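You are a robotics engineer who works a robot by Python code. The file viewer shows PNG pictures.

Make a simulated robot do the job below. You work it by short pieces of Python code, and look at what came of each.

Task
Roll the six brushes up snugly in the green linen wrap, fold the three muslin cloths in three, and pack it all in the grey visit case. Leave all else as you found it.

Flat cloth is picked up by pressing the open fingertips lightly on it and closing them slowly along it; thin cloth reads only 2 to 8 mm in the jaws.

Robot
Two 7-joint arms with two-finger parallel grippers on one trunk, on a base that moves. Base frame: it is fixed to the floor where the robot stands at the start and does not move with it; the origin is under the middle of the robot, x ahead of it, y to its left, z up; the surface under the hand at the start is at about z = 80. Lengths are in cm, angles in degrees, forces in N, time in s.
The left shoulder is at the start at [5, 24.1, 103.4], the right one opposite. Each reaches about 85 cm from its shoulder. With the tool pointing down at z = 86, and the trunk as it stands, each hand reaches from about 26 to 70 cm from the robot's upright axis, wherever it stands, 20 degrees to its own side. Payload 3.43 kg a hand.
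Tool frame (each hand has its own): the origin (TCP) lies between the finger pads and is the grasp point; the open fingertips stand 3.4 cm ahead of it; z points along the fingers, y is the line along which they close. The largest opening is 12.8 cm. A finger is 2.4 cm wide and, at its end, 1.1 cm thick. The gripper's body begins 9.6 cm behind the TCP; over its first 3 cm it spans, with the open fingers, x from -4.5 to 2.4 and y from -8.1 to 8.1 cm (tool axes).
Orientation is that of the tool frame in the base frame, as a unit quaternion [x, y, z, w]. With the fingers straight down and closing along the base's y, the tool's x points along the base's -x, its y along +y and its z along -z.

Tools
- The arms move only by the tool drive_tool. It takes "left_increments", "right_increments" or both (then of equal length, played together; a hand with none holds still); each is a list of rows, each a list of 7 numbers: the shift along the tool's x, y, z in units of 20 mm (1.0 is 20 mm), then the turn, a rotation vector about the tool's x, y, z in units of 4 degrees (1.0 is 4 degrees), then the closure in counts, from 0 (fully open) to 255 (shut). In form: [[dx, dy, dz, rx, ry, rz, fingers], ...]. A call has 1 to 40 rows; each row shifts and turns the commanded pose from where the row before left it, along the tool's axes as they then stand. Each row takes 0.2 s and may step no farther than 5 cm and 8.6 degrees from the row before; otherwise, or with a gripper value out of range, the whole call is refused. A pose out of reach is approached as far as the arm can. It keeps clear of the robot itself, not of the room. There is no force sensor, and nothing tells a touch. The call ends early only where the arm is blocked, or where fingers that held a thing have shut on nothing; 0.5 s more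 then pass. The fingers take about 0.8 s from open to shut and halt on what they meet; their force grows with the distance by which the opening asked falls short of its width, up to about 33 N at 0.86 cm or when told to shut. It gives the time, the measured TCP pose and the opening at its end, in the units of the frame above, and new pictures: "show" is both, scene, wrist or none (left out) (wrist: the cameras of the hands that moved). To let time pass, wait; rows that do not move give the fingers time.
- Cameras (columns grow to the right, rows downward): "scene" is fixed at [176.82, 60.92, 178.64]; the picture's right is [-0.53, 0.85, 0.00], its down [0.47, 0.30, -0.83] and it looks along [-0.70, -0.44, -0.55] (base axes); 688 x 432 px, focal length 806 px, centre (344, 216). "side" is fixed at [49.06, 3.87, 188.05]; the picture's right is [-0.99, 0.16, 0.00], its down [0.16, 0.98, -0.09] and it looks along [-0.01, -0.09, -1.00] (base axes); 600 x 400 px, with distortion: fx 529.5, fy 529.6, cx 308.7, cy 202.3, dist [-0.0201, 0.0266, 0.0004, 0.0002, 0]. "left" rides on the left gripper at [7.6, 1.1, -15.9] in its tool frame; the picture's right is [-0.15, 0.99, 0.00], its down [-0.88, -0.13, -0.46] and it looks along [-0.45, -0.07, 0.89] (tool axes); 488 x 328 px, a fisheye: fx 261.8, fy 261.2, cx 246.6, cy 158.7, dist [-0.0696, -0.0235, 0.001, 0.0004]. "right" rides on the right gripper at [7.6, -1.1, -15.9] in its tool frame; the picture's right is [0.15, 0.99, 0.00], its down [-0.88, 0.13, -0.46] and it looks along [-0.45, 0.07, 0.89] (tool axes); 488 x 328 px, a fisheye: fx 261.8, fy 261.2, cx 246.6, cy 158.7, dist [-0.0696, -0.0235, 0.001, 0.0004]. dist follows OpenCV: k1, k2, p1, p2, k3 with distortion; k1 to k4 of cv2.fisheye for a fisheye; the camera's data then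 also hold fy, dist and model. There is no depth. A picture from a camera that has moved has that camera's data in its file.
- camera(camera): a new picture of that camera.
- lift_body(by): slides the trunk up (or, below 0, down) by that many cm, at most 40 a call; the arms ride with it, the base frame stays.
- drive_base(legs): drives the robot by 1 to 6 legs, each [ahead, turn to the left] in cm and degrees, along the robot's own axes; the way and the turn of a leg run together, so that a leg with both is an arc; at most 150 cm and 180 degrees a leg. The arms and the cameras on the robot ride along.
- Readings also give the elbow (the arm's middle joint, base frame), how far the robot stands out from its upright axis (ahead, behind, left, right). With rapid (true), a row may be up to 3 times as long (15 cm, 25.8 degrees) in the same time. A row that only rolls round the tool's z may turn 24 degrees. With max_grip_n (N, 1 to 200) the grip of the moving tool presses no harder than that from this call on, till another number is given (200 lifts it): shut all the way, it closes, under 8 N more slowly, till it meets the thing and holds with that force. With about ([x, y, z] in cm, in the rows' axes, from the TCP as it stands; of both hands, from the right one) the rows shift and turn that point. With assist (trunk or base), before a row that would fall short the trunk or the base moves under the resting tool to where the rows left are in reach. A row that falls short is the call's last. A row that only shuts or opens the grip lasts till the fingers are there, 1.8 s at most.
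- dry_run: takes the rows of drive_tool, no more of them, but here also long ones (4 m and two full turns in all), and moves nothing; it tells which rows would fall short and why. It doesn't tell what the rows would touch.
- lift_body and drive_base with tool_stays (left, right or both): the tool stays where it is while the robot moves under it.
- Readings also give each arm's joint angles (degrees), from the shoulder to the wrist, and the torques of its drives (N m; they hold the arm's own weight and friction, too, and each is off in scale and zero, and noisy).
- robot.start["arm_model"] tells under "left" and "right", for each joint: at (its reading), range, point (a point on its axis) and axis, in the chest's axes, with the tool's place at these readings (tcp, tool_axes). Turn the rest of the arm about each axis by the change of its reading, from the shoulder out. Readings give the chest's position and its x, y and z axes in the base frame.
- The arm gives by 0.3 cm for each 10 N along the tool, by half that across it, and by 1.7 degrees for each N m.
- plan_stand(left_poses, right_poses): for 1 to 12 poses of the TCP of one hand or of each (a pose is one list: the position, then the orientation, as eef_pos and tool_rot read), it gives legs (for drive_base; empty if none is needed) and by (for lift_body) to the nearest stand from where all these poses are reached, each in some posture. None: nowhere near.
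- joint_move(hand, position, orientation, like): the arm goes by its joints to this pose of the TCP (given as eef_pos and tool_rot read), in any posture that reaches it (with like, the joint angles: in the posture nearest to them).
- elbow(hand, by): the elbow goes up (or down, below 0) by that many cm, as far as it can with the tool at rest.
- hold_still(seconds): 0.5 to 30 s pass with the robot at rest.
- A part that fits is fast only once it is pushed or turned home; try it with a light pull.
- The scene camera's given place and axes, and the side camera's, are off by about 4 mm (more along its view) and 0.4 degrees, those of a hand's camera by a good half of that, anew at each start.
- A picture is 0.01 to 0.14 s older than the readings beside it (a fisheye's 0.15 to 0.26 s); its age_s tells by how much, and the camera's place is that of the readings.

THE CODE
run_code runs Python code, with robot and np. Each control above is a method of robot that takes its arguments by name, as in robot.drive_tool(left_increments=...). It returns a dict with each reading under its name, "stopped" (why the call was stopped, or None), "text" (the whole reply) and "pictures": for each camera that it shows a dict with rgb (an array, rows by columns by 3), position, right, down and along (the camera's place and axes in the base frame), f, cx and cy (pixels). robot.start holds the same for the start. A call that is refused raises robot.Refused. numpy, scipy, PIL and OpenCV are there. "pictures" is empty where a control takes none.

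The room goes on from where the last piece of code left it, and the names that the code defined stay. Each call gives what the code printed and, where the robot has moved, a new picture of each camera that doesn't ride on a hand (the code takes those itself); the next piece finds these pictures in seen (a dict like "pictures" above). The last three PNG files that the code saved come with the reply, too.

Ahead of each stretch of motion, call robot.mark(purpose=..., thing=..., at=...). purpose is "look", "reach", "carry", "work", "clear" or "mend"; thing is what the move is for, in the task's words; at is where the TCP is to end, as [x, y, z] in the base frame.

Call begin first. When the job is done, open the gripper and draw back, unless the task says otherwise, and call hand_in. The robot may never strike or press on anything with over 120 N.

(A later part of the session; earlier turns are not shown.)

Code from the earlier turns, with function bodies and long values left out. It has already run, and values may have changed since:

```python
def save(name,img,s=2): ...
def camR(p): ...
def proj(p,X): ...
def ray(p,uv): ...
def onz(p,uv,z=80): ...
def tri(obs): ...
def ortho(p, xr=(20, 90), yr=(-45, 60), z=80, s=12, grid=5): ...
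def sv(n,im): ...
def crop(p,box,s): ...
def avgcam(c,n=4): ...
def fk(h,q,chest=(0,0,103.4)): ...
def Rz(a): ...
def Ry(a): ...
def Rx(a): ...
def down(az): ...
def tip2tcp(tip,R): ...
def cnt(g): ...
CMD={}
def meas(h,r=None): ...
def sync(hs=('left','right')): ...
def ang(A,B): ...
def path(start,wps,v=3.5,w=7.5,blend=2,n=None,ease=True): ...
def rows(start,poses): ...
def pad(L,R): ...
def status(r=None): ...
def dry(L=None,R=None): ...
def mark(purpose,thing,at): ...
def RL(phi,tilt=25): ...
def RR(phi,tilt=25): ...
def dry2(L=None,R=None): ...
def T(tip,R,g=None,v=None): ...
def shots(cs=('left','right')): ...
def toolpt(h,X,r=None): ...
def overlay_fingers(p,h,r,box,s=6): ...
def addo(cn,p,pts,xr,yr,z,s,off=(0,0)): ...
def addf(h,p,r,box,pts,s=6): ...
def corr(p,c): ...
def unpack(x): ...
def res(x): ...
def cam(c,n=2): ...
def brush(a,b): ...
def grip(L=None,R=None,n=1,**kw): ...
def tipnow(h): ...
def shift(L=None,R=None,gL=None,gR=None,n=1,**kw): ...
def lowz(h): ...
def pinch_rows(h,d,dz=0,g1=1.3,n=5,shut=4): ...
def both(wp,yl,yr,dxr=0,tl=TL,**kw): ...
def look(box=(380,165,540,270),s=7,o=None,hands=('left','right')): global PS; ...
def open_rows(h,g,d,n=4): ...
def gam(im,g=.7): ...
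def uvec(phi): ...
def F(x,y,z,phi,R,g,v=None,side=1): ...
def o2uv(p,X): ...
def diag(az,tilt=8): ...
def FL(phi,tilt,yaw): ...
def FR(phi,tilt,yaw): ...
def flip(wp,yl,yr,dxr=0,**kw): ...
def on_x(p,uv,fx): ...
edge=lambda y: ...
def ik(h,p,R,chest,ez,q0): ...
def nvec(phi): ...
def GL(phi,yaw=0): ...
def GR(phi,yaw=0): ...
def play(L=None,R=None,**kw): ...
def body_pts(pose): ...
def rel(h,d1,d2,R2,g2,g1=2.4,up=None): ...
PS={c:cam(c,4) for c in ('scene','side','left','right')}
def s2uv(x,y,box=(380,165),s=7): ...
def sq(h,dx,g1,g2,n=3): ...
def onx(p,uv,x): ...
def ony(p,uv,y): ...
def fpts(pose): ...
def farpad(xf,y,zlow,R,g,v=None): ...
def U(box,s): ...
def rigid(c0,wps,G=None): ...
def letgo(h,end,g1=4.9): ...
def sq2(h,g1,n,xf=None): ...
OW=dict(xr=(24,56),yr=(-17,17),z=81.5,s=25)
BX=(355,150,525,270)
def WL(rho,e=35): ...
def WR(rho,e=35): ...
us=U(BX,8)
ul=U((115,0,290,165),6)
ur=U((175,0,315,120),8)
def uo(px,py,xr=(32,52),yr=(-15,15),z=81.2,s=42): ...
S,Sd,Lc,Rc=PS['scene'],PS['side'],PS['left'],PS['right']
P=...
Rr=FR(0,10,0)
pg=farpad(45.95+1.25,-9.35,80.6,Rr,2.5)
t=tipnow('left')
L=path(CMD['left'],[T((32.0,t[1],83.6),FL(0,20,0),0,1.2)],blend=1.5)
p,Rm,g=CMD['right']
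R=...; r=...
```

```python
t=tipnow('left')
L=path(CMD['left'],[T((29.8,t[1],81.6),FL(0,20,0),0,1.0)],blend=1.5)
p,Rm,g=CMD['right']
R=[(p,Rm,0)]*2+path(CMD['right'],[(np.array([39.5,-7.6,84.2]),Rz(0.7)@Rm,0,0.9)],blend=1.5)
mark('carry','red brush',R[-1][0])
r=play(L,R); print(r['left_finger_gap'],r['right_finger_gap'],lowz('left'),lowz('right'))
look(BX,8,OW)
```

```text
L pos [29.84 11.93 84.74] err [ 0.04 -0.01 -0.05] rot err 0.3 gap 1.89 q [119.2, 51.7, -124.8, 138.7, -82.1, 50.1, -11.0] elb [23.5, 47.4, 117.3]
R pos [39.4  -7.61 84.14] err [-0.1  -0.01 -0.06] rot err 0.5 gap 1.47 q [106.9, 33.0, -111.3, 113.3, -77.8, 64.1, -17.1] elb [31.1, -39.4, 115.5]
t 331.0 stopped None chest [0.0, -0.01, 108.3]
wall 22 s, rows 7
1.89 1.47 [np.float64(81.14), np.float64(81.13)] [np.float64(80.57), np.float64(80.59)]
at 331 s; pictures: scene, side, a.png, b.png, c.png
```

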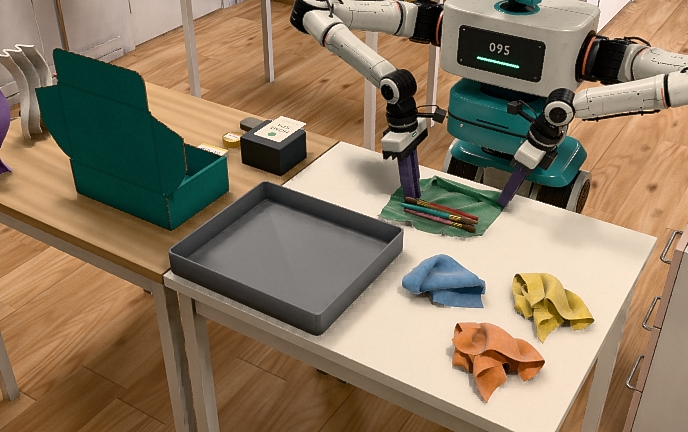

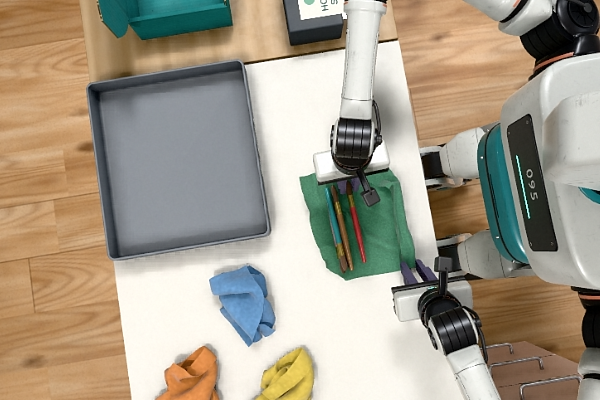

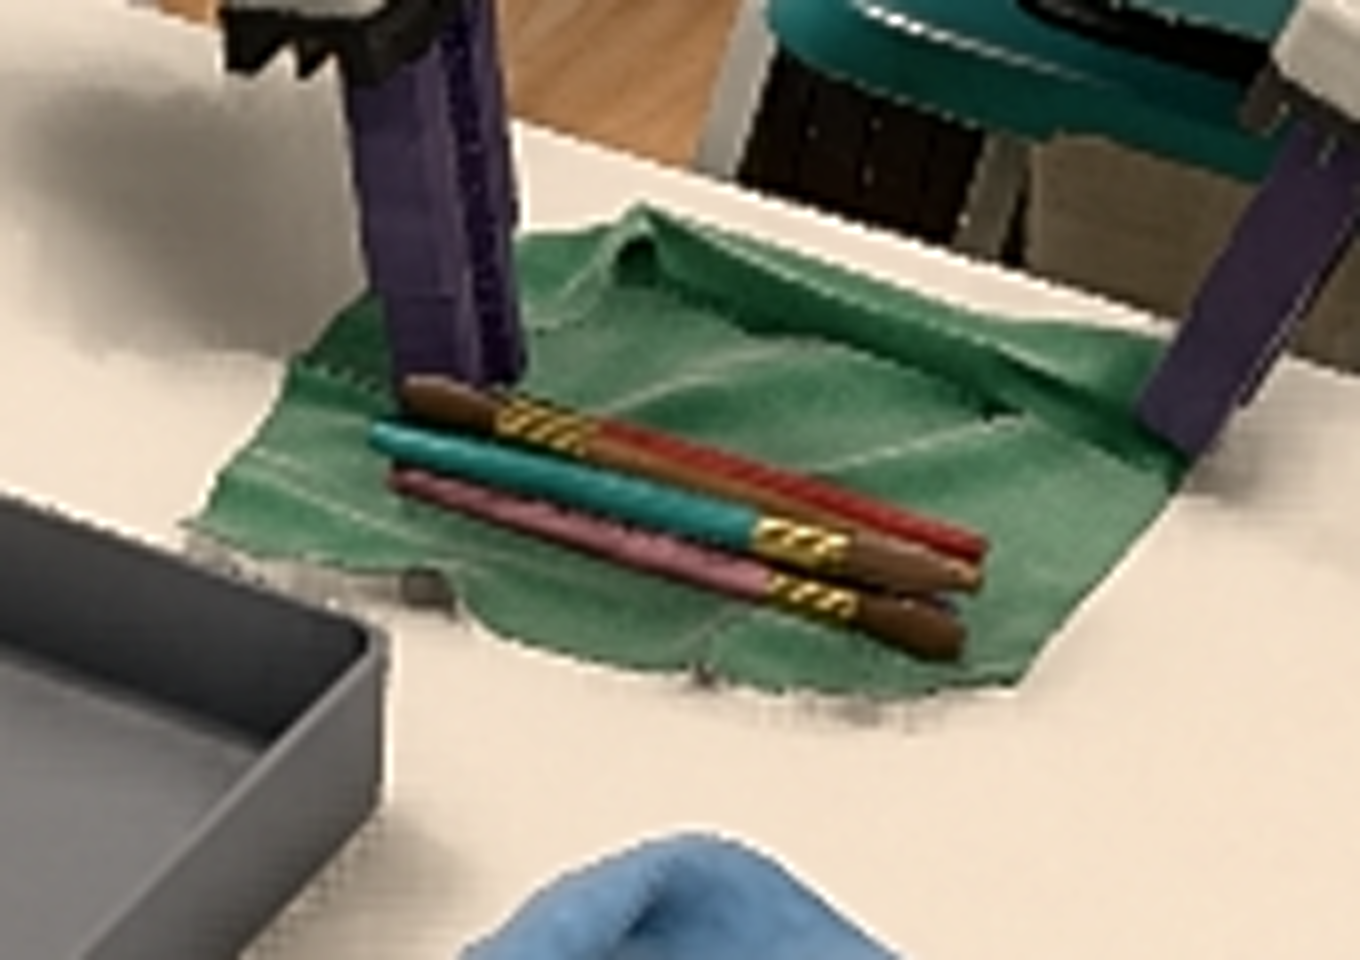

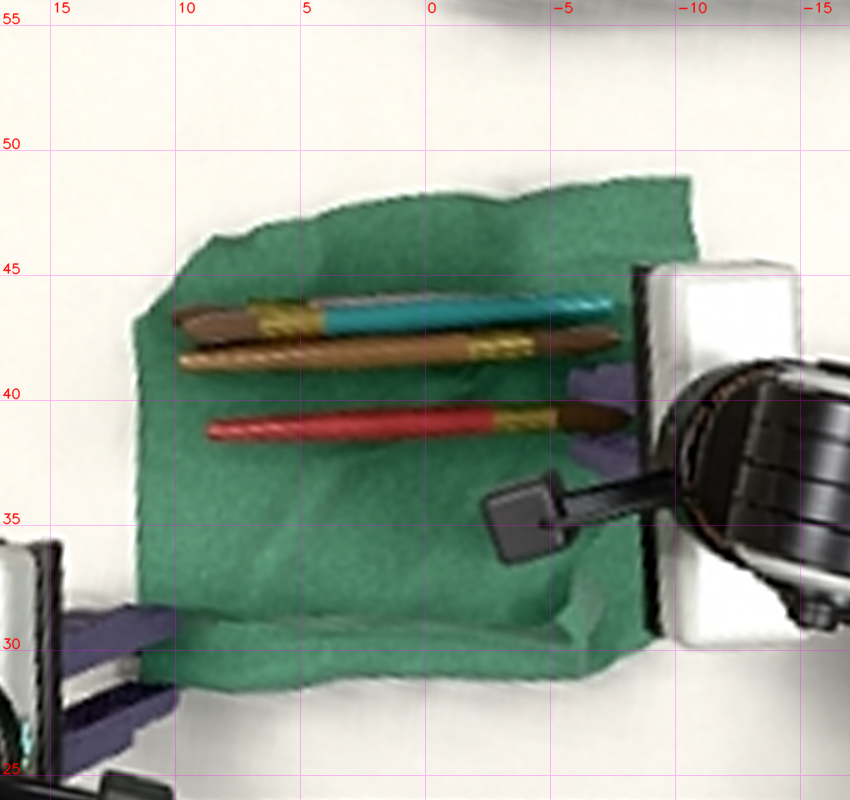

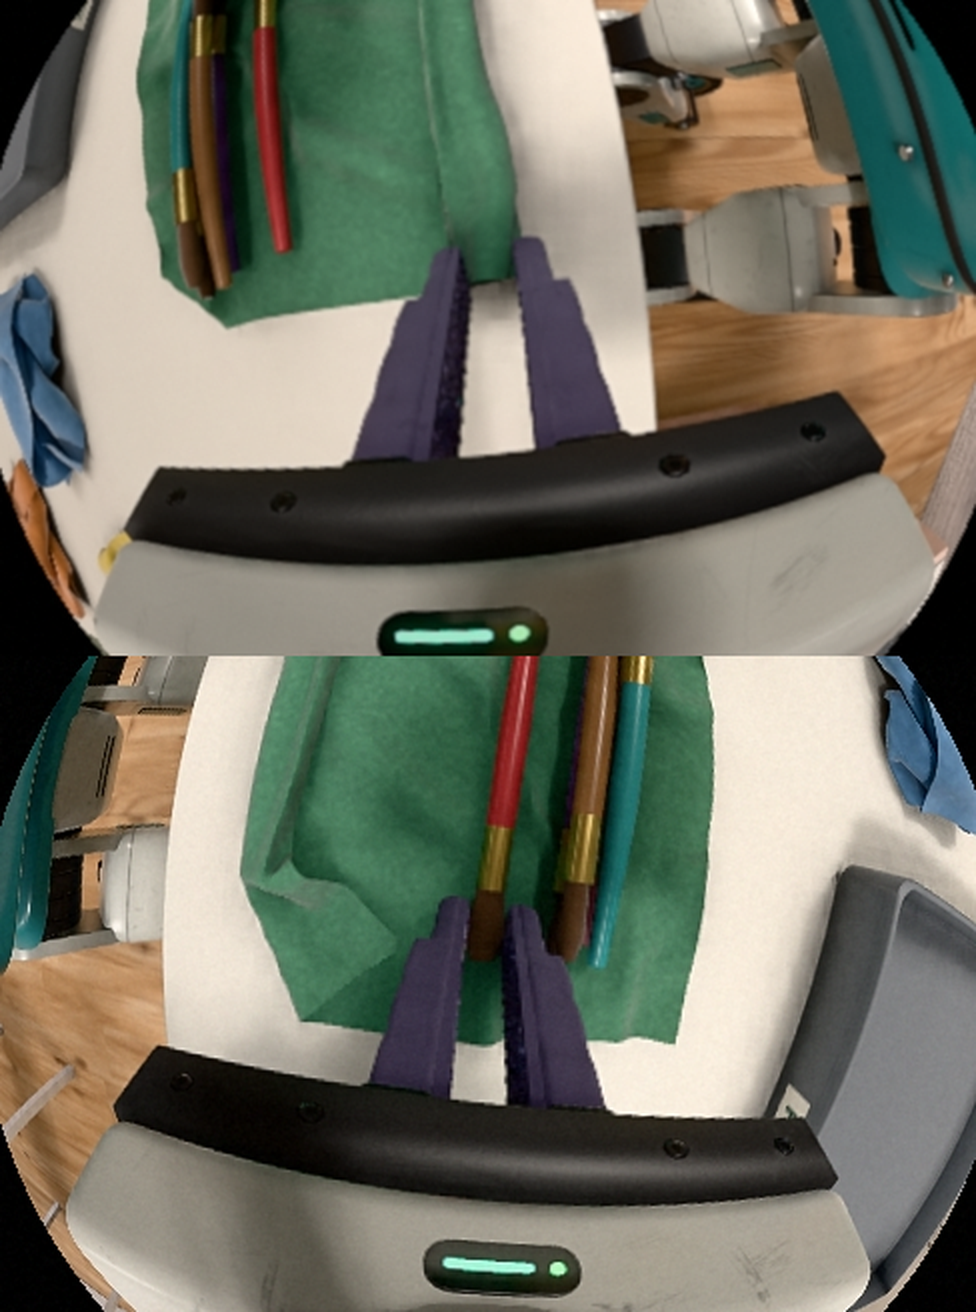

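```python
p,Rm,g=CMD['right']
a=[(p+[-0.15,0,0],Rm,2.2),(p+[-0.2,0,0.05],Rm,2.2)]
Rc_=Rz(2.3)@FR(0,5,0)
pg=farpad(44.85,1.0,80.75,Rc_,7.3)
R=a+path(a[-1],[(p+[-0.25,0,3.9],Rm,2.3,1.5),(pg[0]+[0,-3,4.4],Rc_,7.3,2.2),(pg[0]+[0,0,3.6],Rc_,7.3,1.5),pg[:3]+(1.2,)],blend=1.5)
mark('reach','five brushes',pg[0])
r=play(None,R)
look(BX,8,OW,hands=('right',))
```

```text
L pos [29.85 11.93 84.74] err [ 0.05 -0.01 -0.05] rot err 0.3 gap 1.89 q [119.1, 51.6, -124.9, 138.7, -82.2, 50.1, -10.9] elb [23.5, 47.4, 117.3]
R pos [41.12  0.74 84.15] err [-0.09  0.04 -0.09] rot err 0.6 gap 7.31 q [105.9, 13.3, -109.4, 98.3, -74.6, 67.8, -12.6] elb [34.6, -29.4, 116.1]
t 334.1 stopped None chest [0.01, 0.0, 108.33]
wall 44 s, rows 14
at 334 s; pictures: scene, side, a.png, b.png, c.png
```

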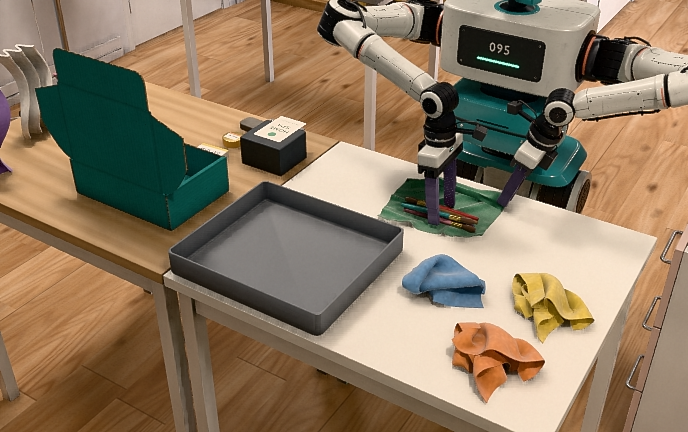

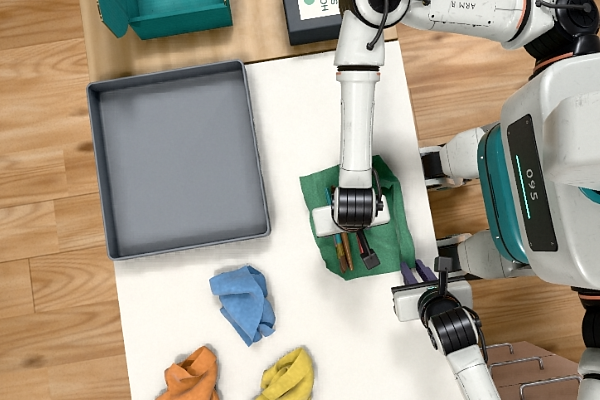

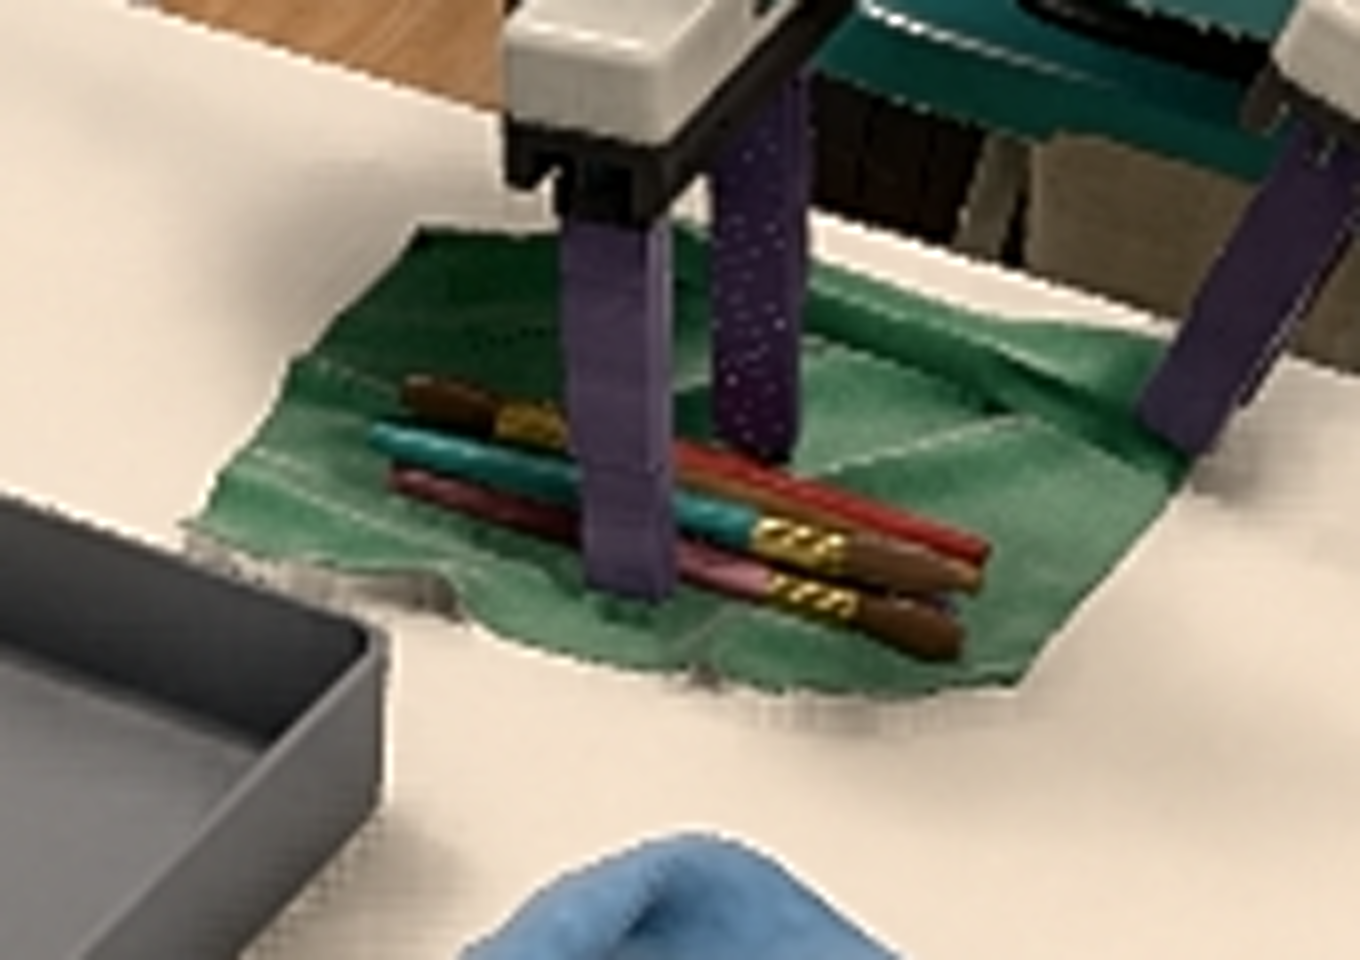

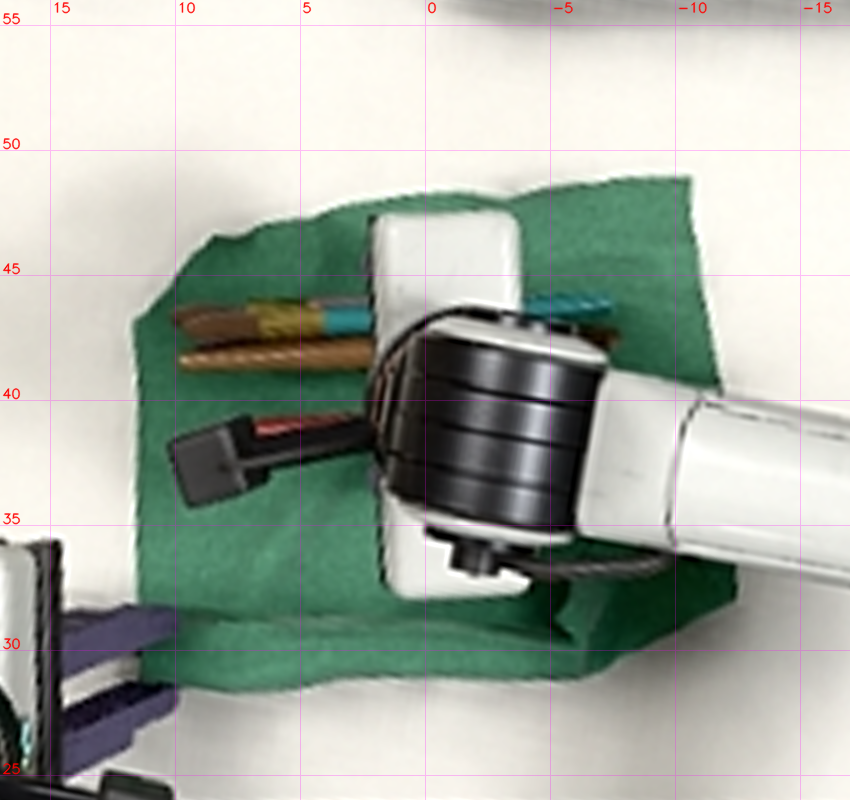

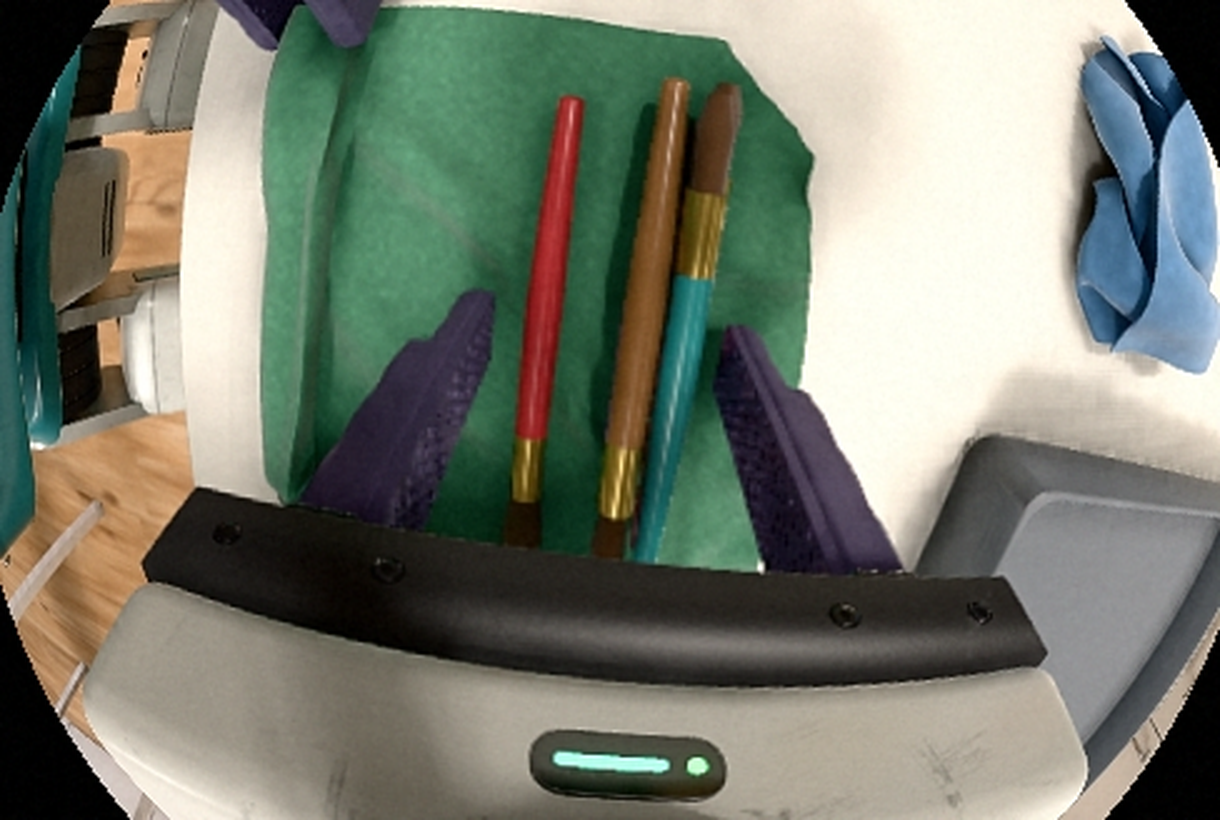

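```python
p,Rm,g0=CMD['right']
R=[]
for i,g in enumerate(np.linspace(g0,4.2,8)[1:]):
    R.append((p+np.array([(g0-g)/2-0.42*(i+1)/7,0,0]),Rm,g))
q=R[-1][0]
R+=[(q+[0.08,0,0],Rm,3.8),(q+[0.12,0,0],Rm,3.4),(q+[0.12,0,0],Rm,3.4),(q+[0.12,0,0],Rm,3.4)]
mark('work','five brushes',R[-1][0])
r=play(None,R); print(r['right_finger_gap'])
look(BX,8,OW)
```

```text
L pos [29.84 11.93 84.74] err [ 0.04 -0.01 -0.05] rot err 0.3 gap 1.89 q [119.1, 51.6, -124.9, 138.7, -82.2, 50.1, -10.9] elb [23.5, 47.4, 117.3]
R pos [42.36  0.71 84.14] err [-0.1   0.01 -0.1 ] rot err 0.6 gap 3.72 q [105.2, 13.1, -109.2, 95.5, -74.2, 68.5, -15.0] elb [34.7, -29.3, 115.7]
t 337.0 stopped None chest [0.0, 0.0, 108.33]
wall 65 s, rows 11
3.72
at 337 s; pictures: scene, side, a.png, b.png, c.png
```

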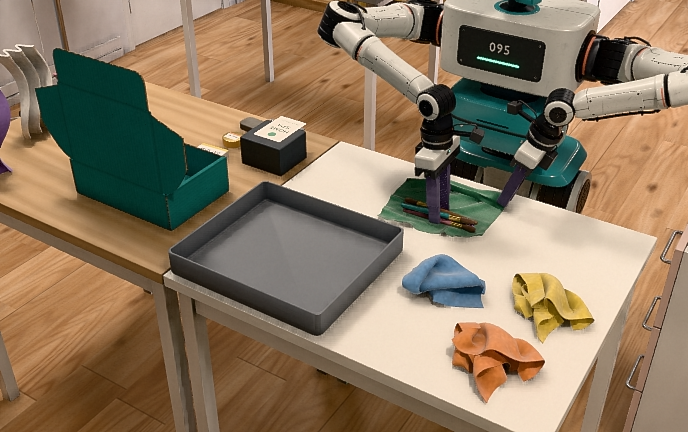

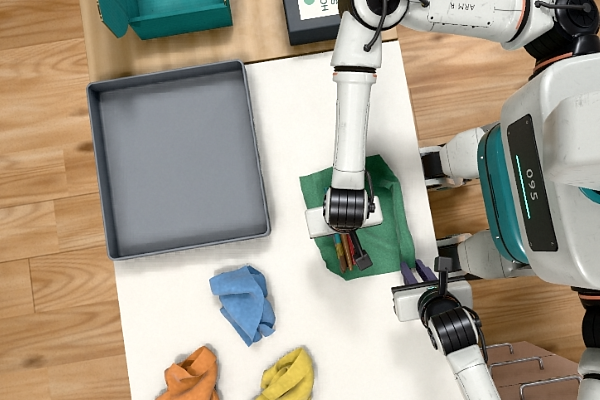

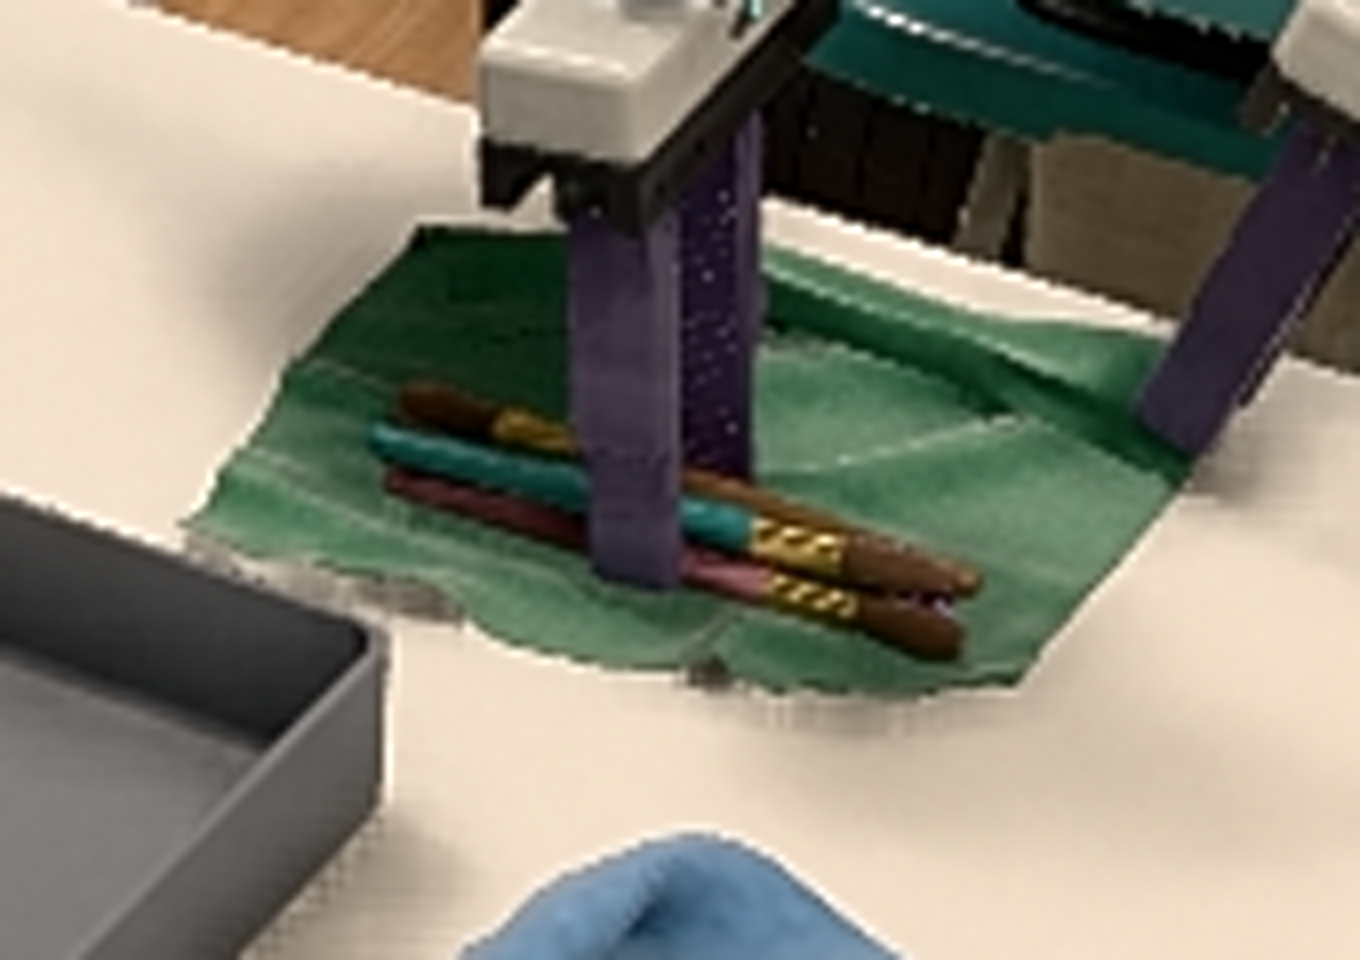

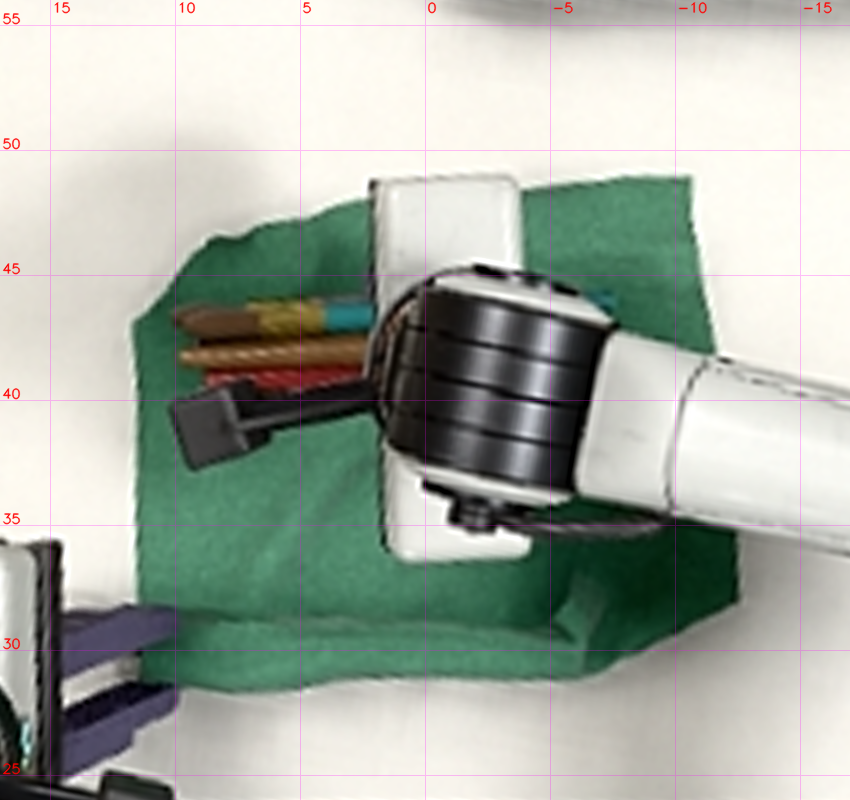

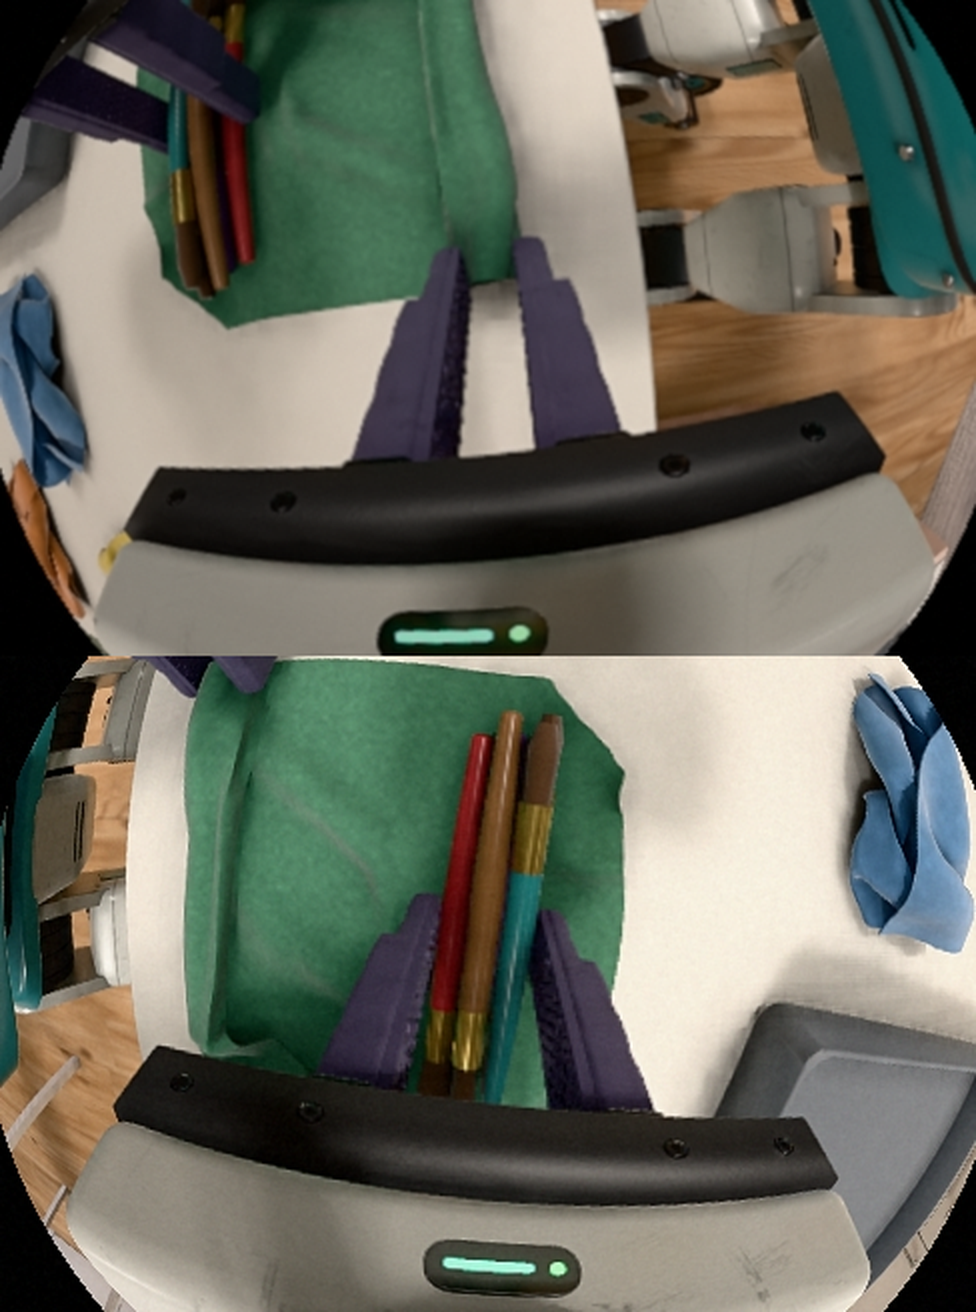

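```python
p,Rm,g=CMD['right']
wp=[(p+[0,0,1.0],Rm,g,0.6),(p+[-6.3,-1.0,1.0],Rm,g,1.1),(p+[-6.3,-1.0,0.0],Rm,g,0.5)]
R=path(CMD['right'],wp,blend=1.5)
r=dry(None,R)
if 'every row' in r['text']:
    mark('carry','five brushes',R[-1][0])
    r=play(None,R); print(r['right_finger_gap'])
    look(BX,8,OW)
```

```text
11 rows; every row is in reach
L pos [29.84 11.93 84.74] err [ 0.04 -0.01 -0.05] rot err 0.3 gap 1.89 q [119.1, 51.6, -124.9, 138.7, -82.3, 50.0, -10.9] elb [23.5, 47.4, 117.4]
R pos [36.07 -0.3  84.23] err [-0.09 -0.   -0.01] rot err 0.6 gap 3.72 q [108.5, 15.9, -110.1, 110.3, -76.7, 65.2, -3.6] elb [34.0, -30.8, 117.4]
t 339.5 stopped None chest [0.01, 0.0, 108.39]
wall 51 s, rows 11
3.72
at 340 s; pictures: scene, side, a.png, b.png, c.png
```

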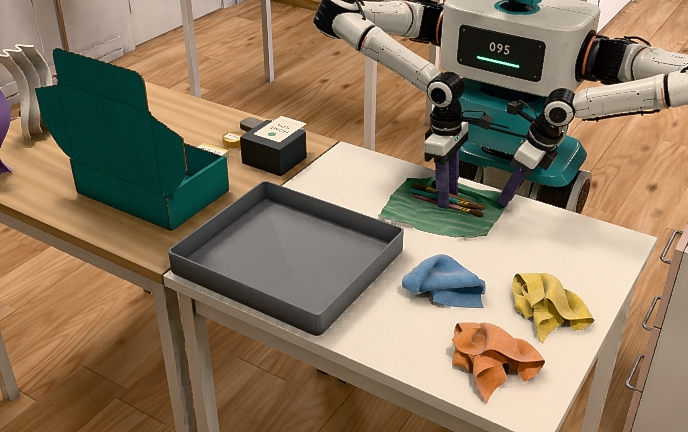

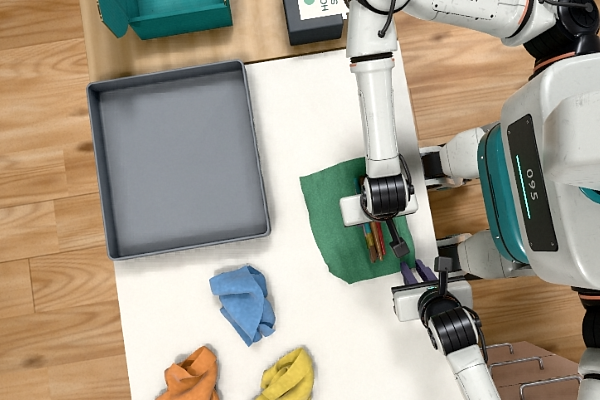

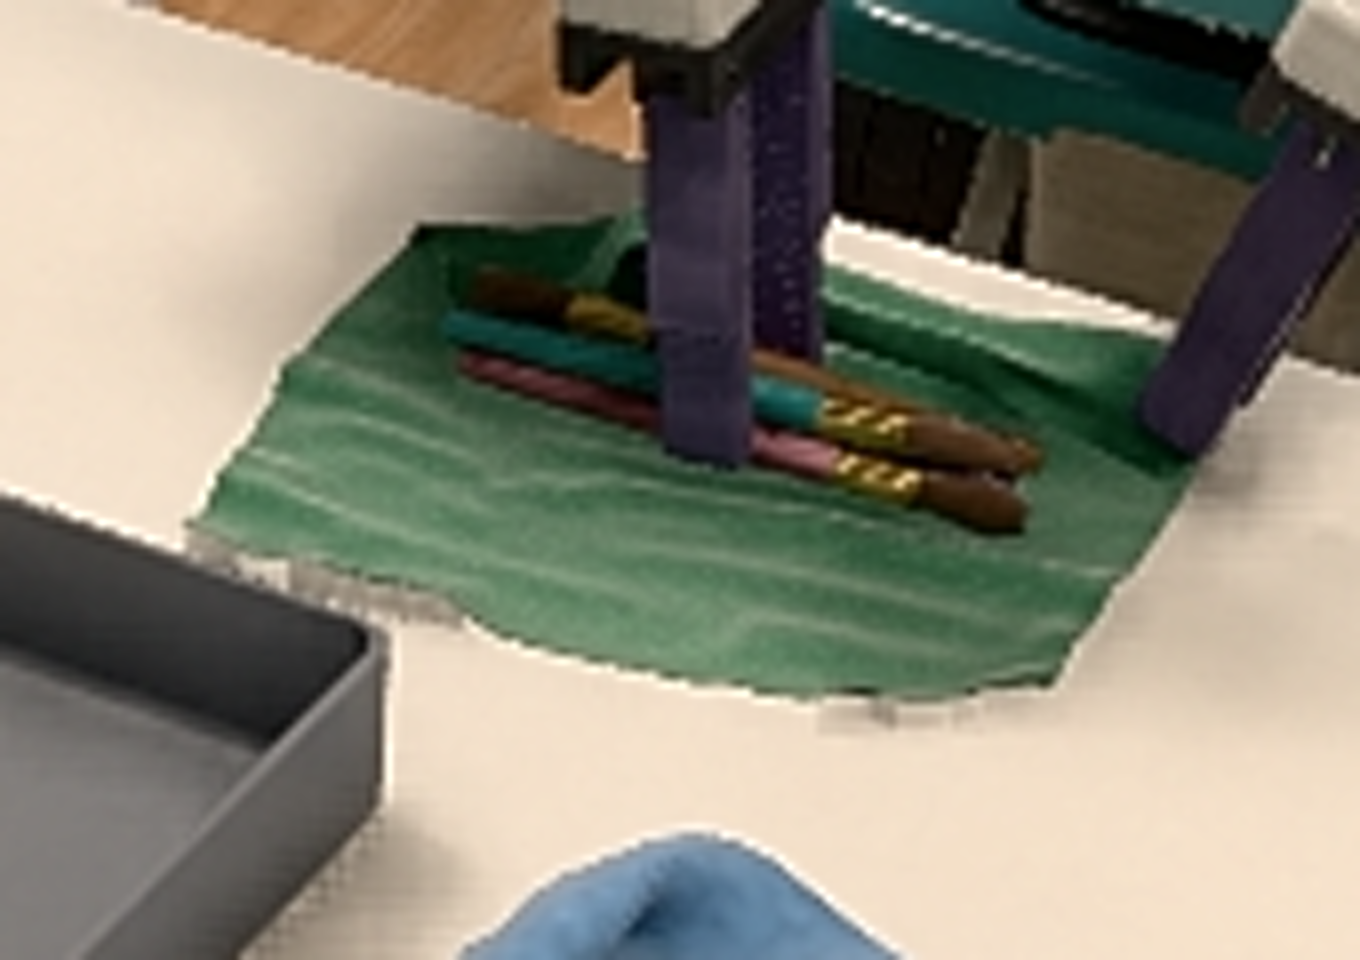

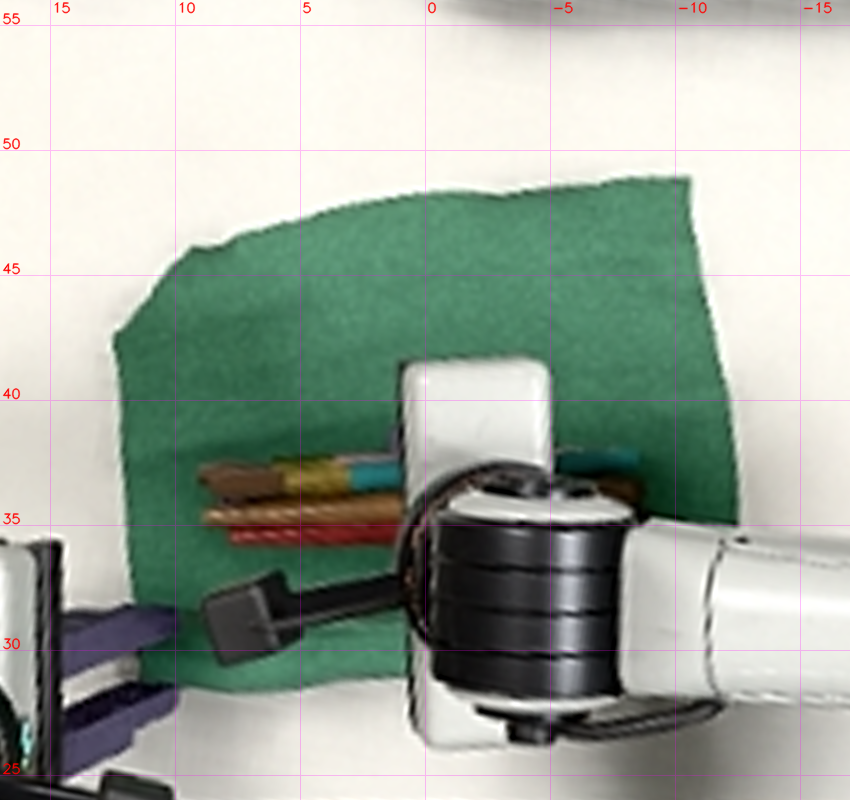

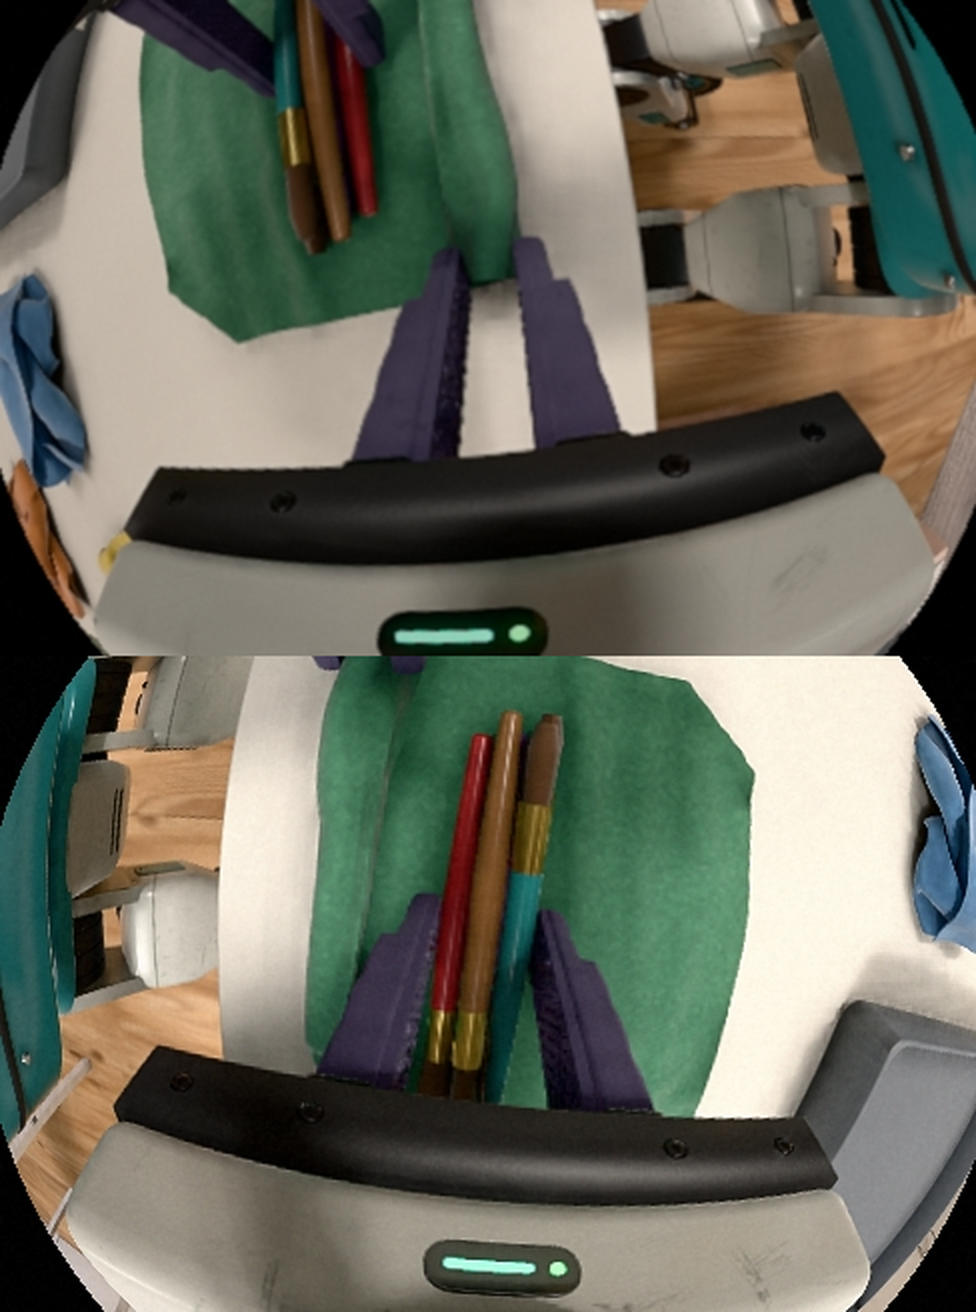

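```python
p,Rm,g=CMD['right']
a=[(p+[0,0,-0.12],Rm,3.4),(p+[0,0,-0.15],Rm,4.6),(p+[0,0,-0.15],Rm,4.6)]
Rp=Rz(3)@FR(4,12,0)
R=a+path(a[-1],[(p+[0,0,3.6],Rm,4.6,1.4),T((40.5,-1.0,85.0),Rp,3.0,2.0),T((43.0,-1.0,83.0),Rp,1.3,1.6)],blend=1.5)
R+=[(R[-1][0],Rp,0)]*2
mark('clear','five brushes',R[-1][0])
r=play(None,R)
t=tipnow('left')
Rl=Rz(1.0)@FL(0,20,0)
L=path(CMD['left'],[T((30.9,t[1],84.4),Rl,0,1.2),T((33.2,t[1],85.9),Rl,0,1.2),T((35.7,t[1],85.7),Rl,0,1.0)],blend=1.5)
mark('work','green linen wrap',L[-1][0])
r=play(L); print(r['left_finger_gap'])
look(BX,8,OW)
```

```text
L pos [29.84 11.93 84.74] err [ 0.04 -0.01 -0.05] rot err 0.3 gap 1.89 q [119.0, 51.6, -125.0, 138.7, -82.4, 49.9, -10.9] elb [23.5, 47.4, 117.4]
R pos [43.18 -1.7  86.28] err [-0.09 -0.01 -0.04] rot err 0.7 gap 0.0 q [104.0, 21.4, -106.2, 95.4, -68.3, 69.0, -24.5] elb [33.8, -33.7, 115.0]
t 343.3 stopped None chest [-0.0, 0.0, 108.42]
wall 94 s, rows 14
L pos [35.67 11.88 88.82] err [-0.01 -0.06 -0.07] rot err 0.1 gap 1.89 q [119.7, 50.0, -118.2, 126.7, -70.0, 56.7, -21.6] elb [24.0, 46.7, 118.1]
R pos [43.18 -1.69 86.29] err [-0.09  0.   -0.03] rot err 0.7 gap 0.0 q [104.0, 21.4, -106.2, 95.4, -68.3, 69.0, -24.5] elb [33.8, -33.7, 115.0]
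t 345.6 stopped None chest [-0.0, 0.0, 108.42]
wall 52 s, rows 9
1.89
at 346 s; pictures: scene, side, a.png, b.png, c.png
```

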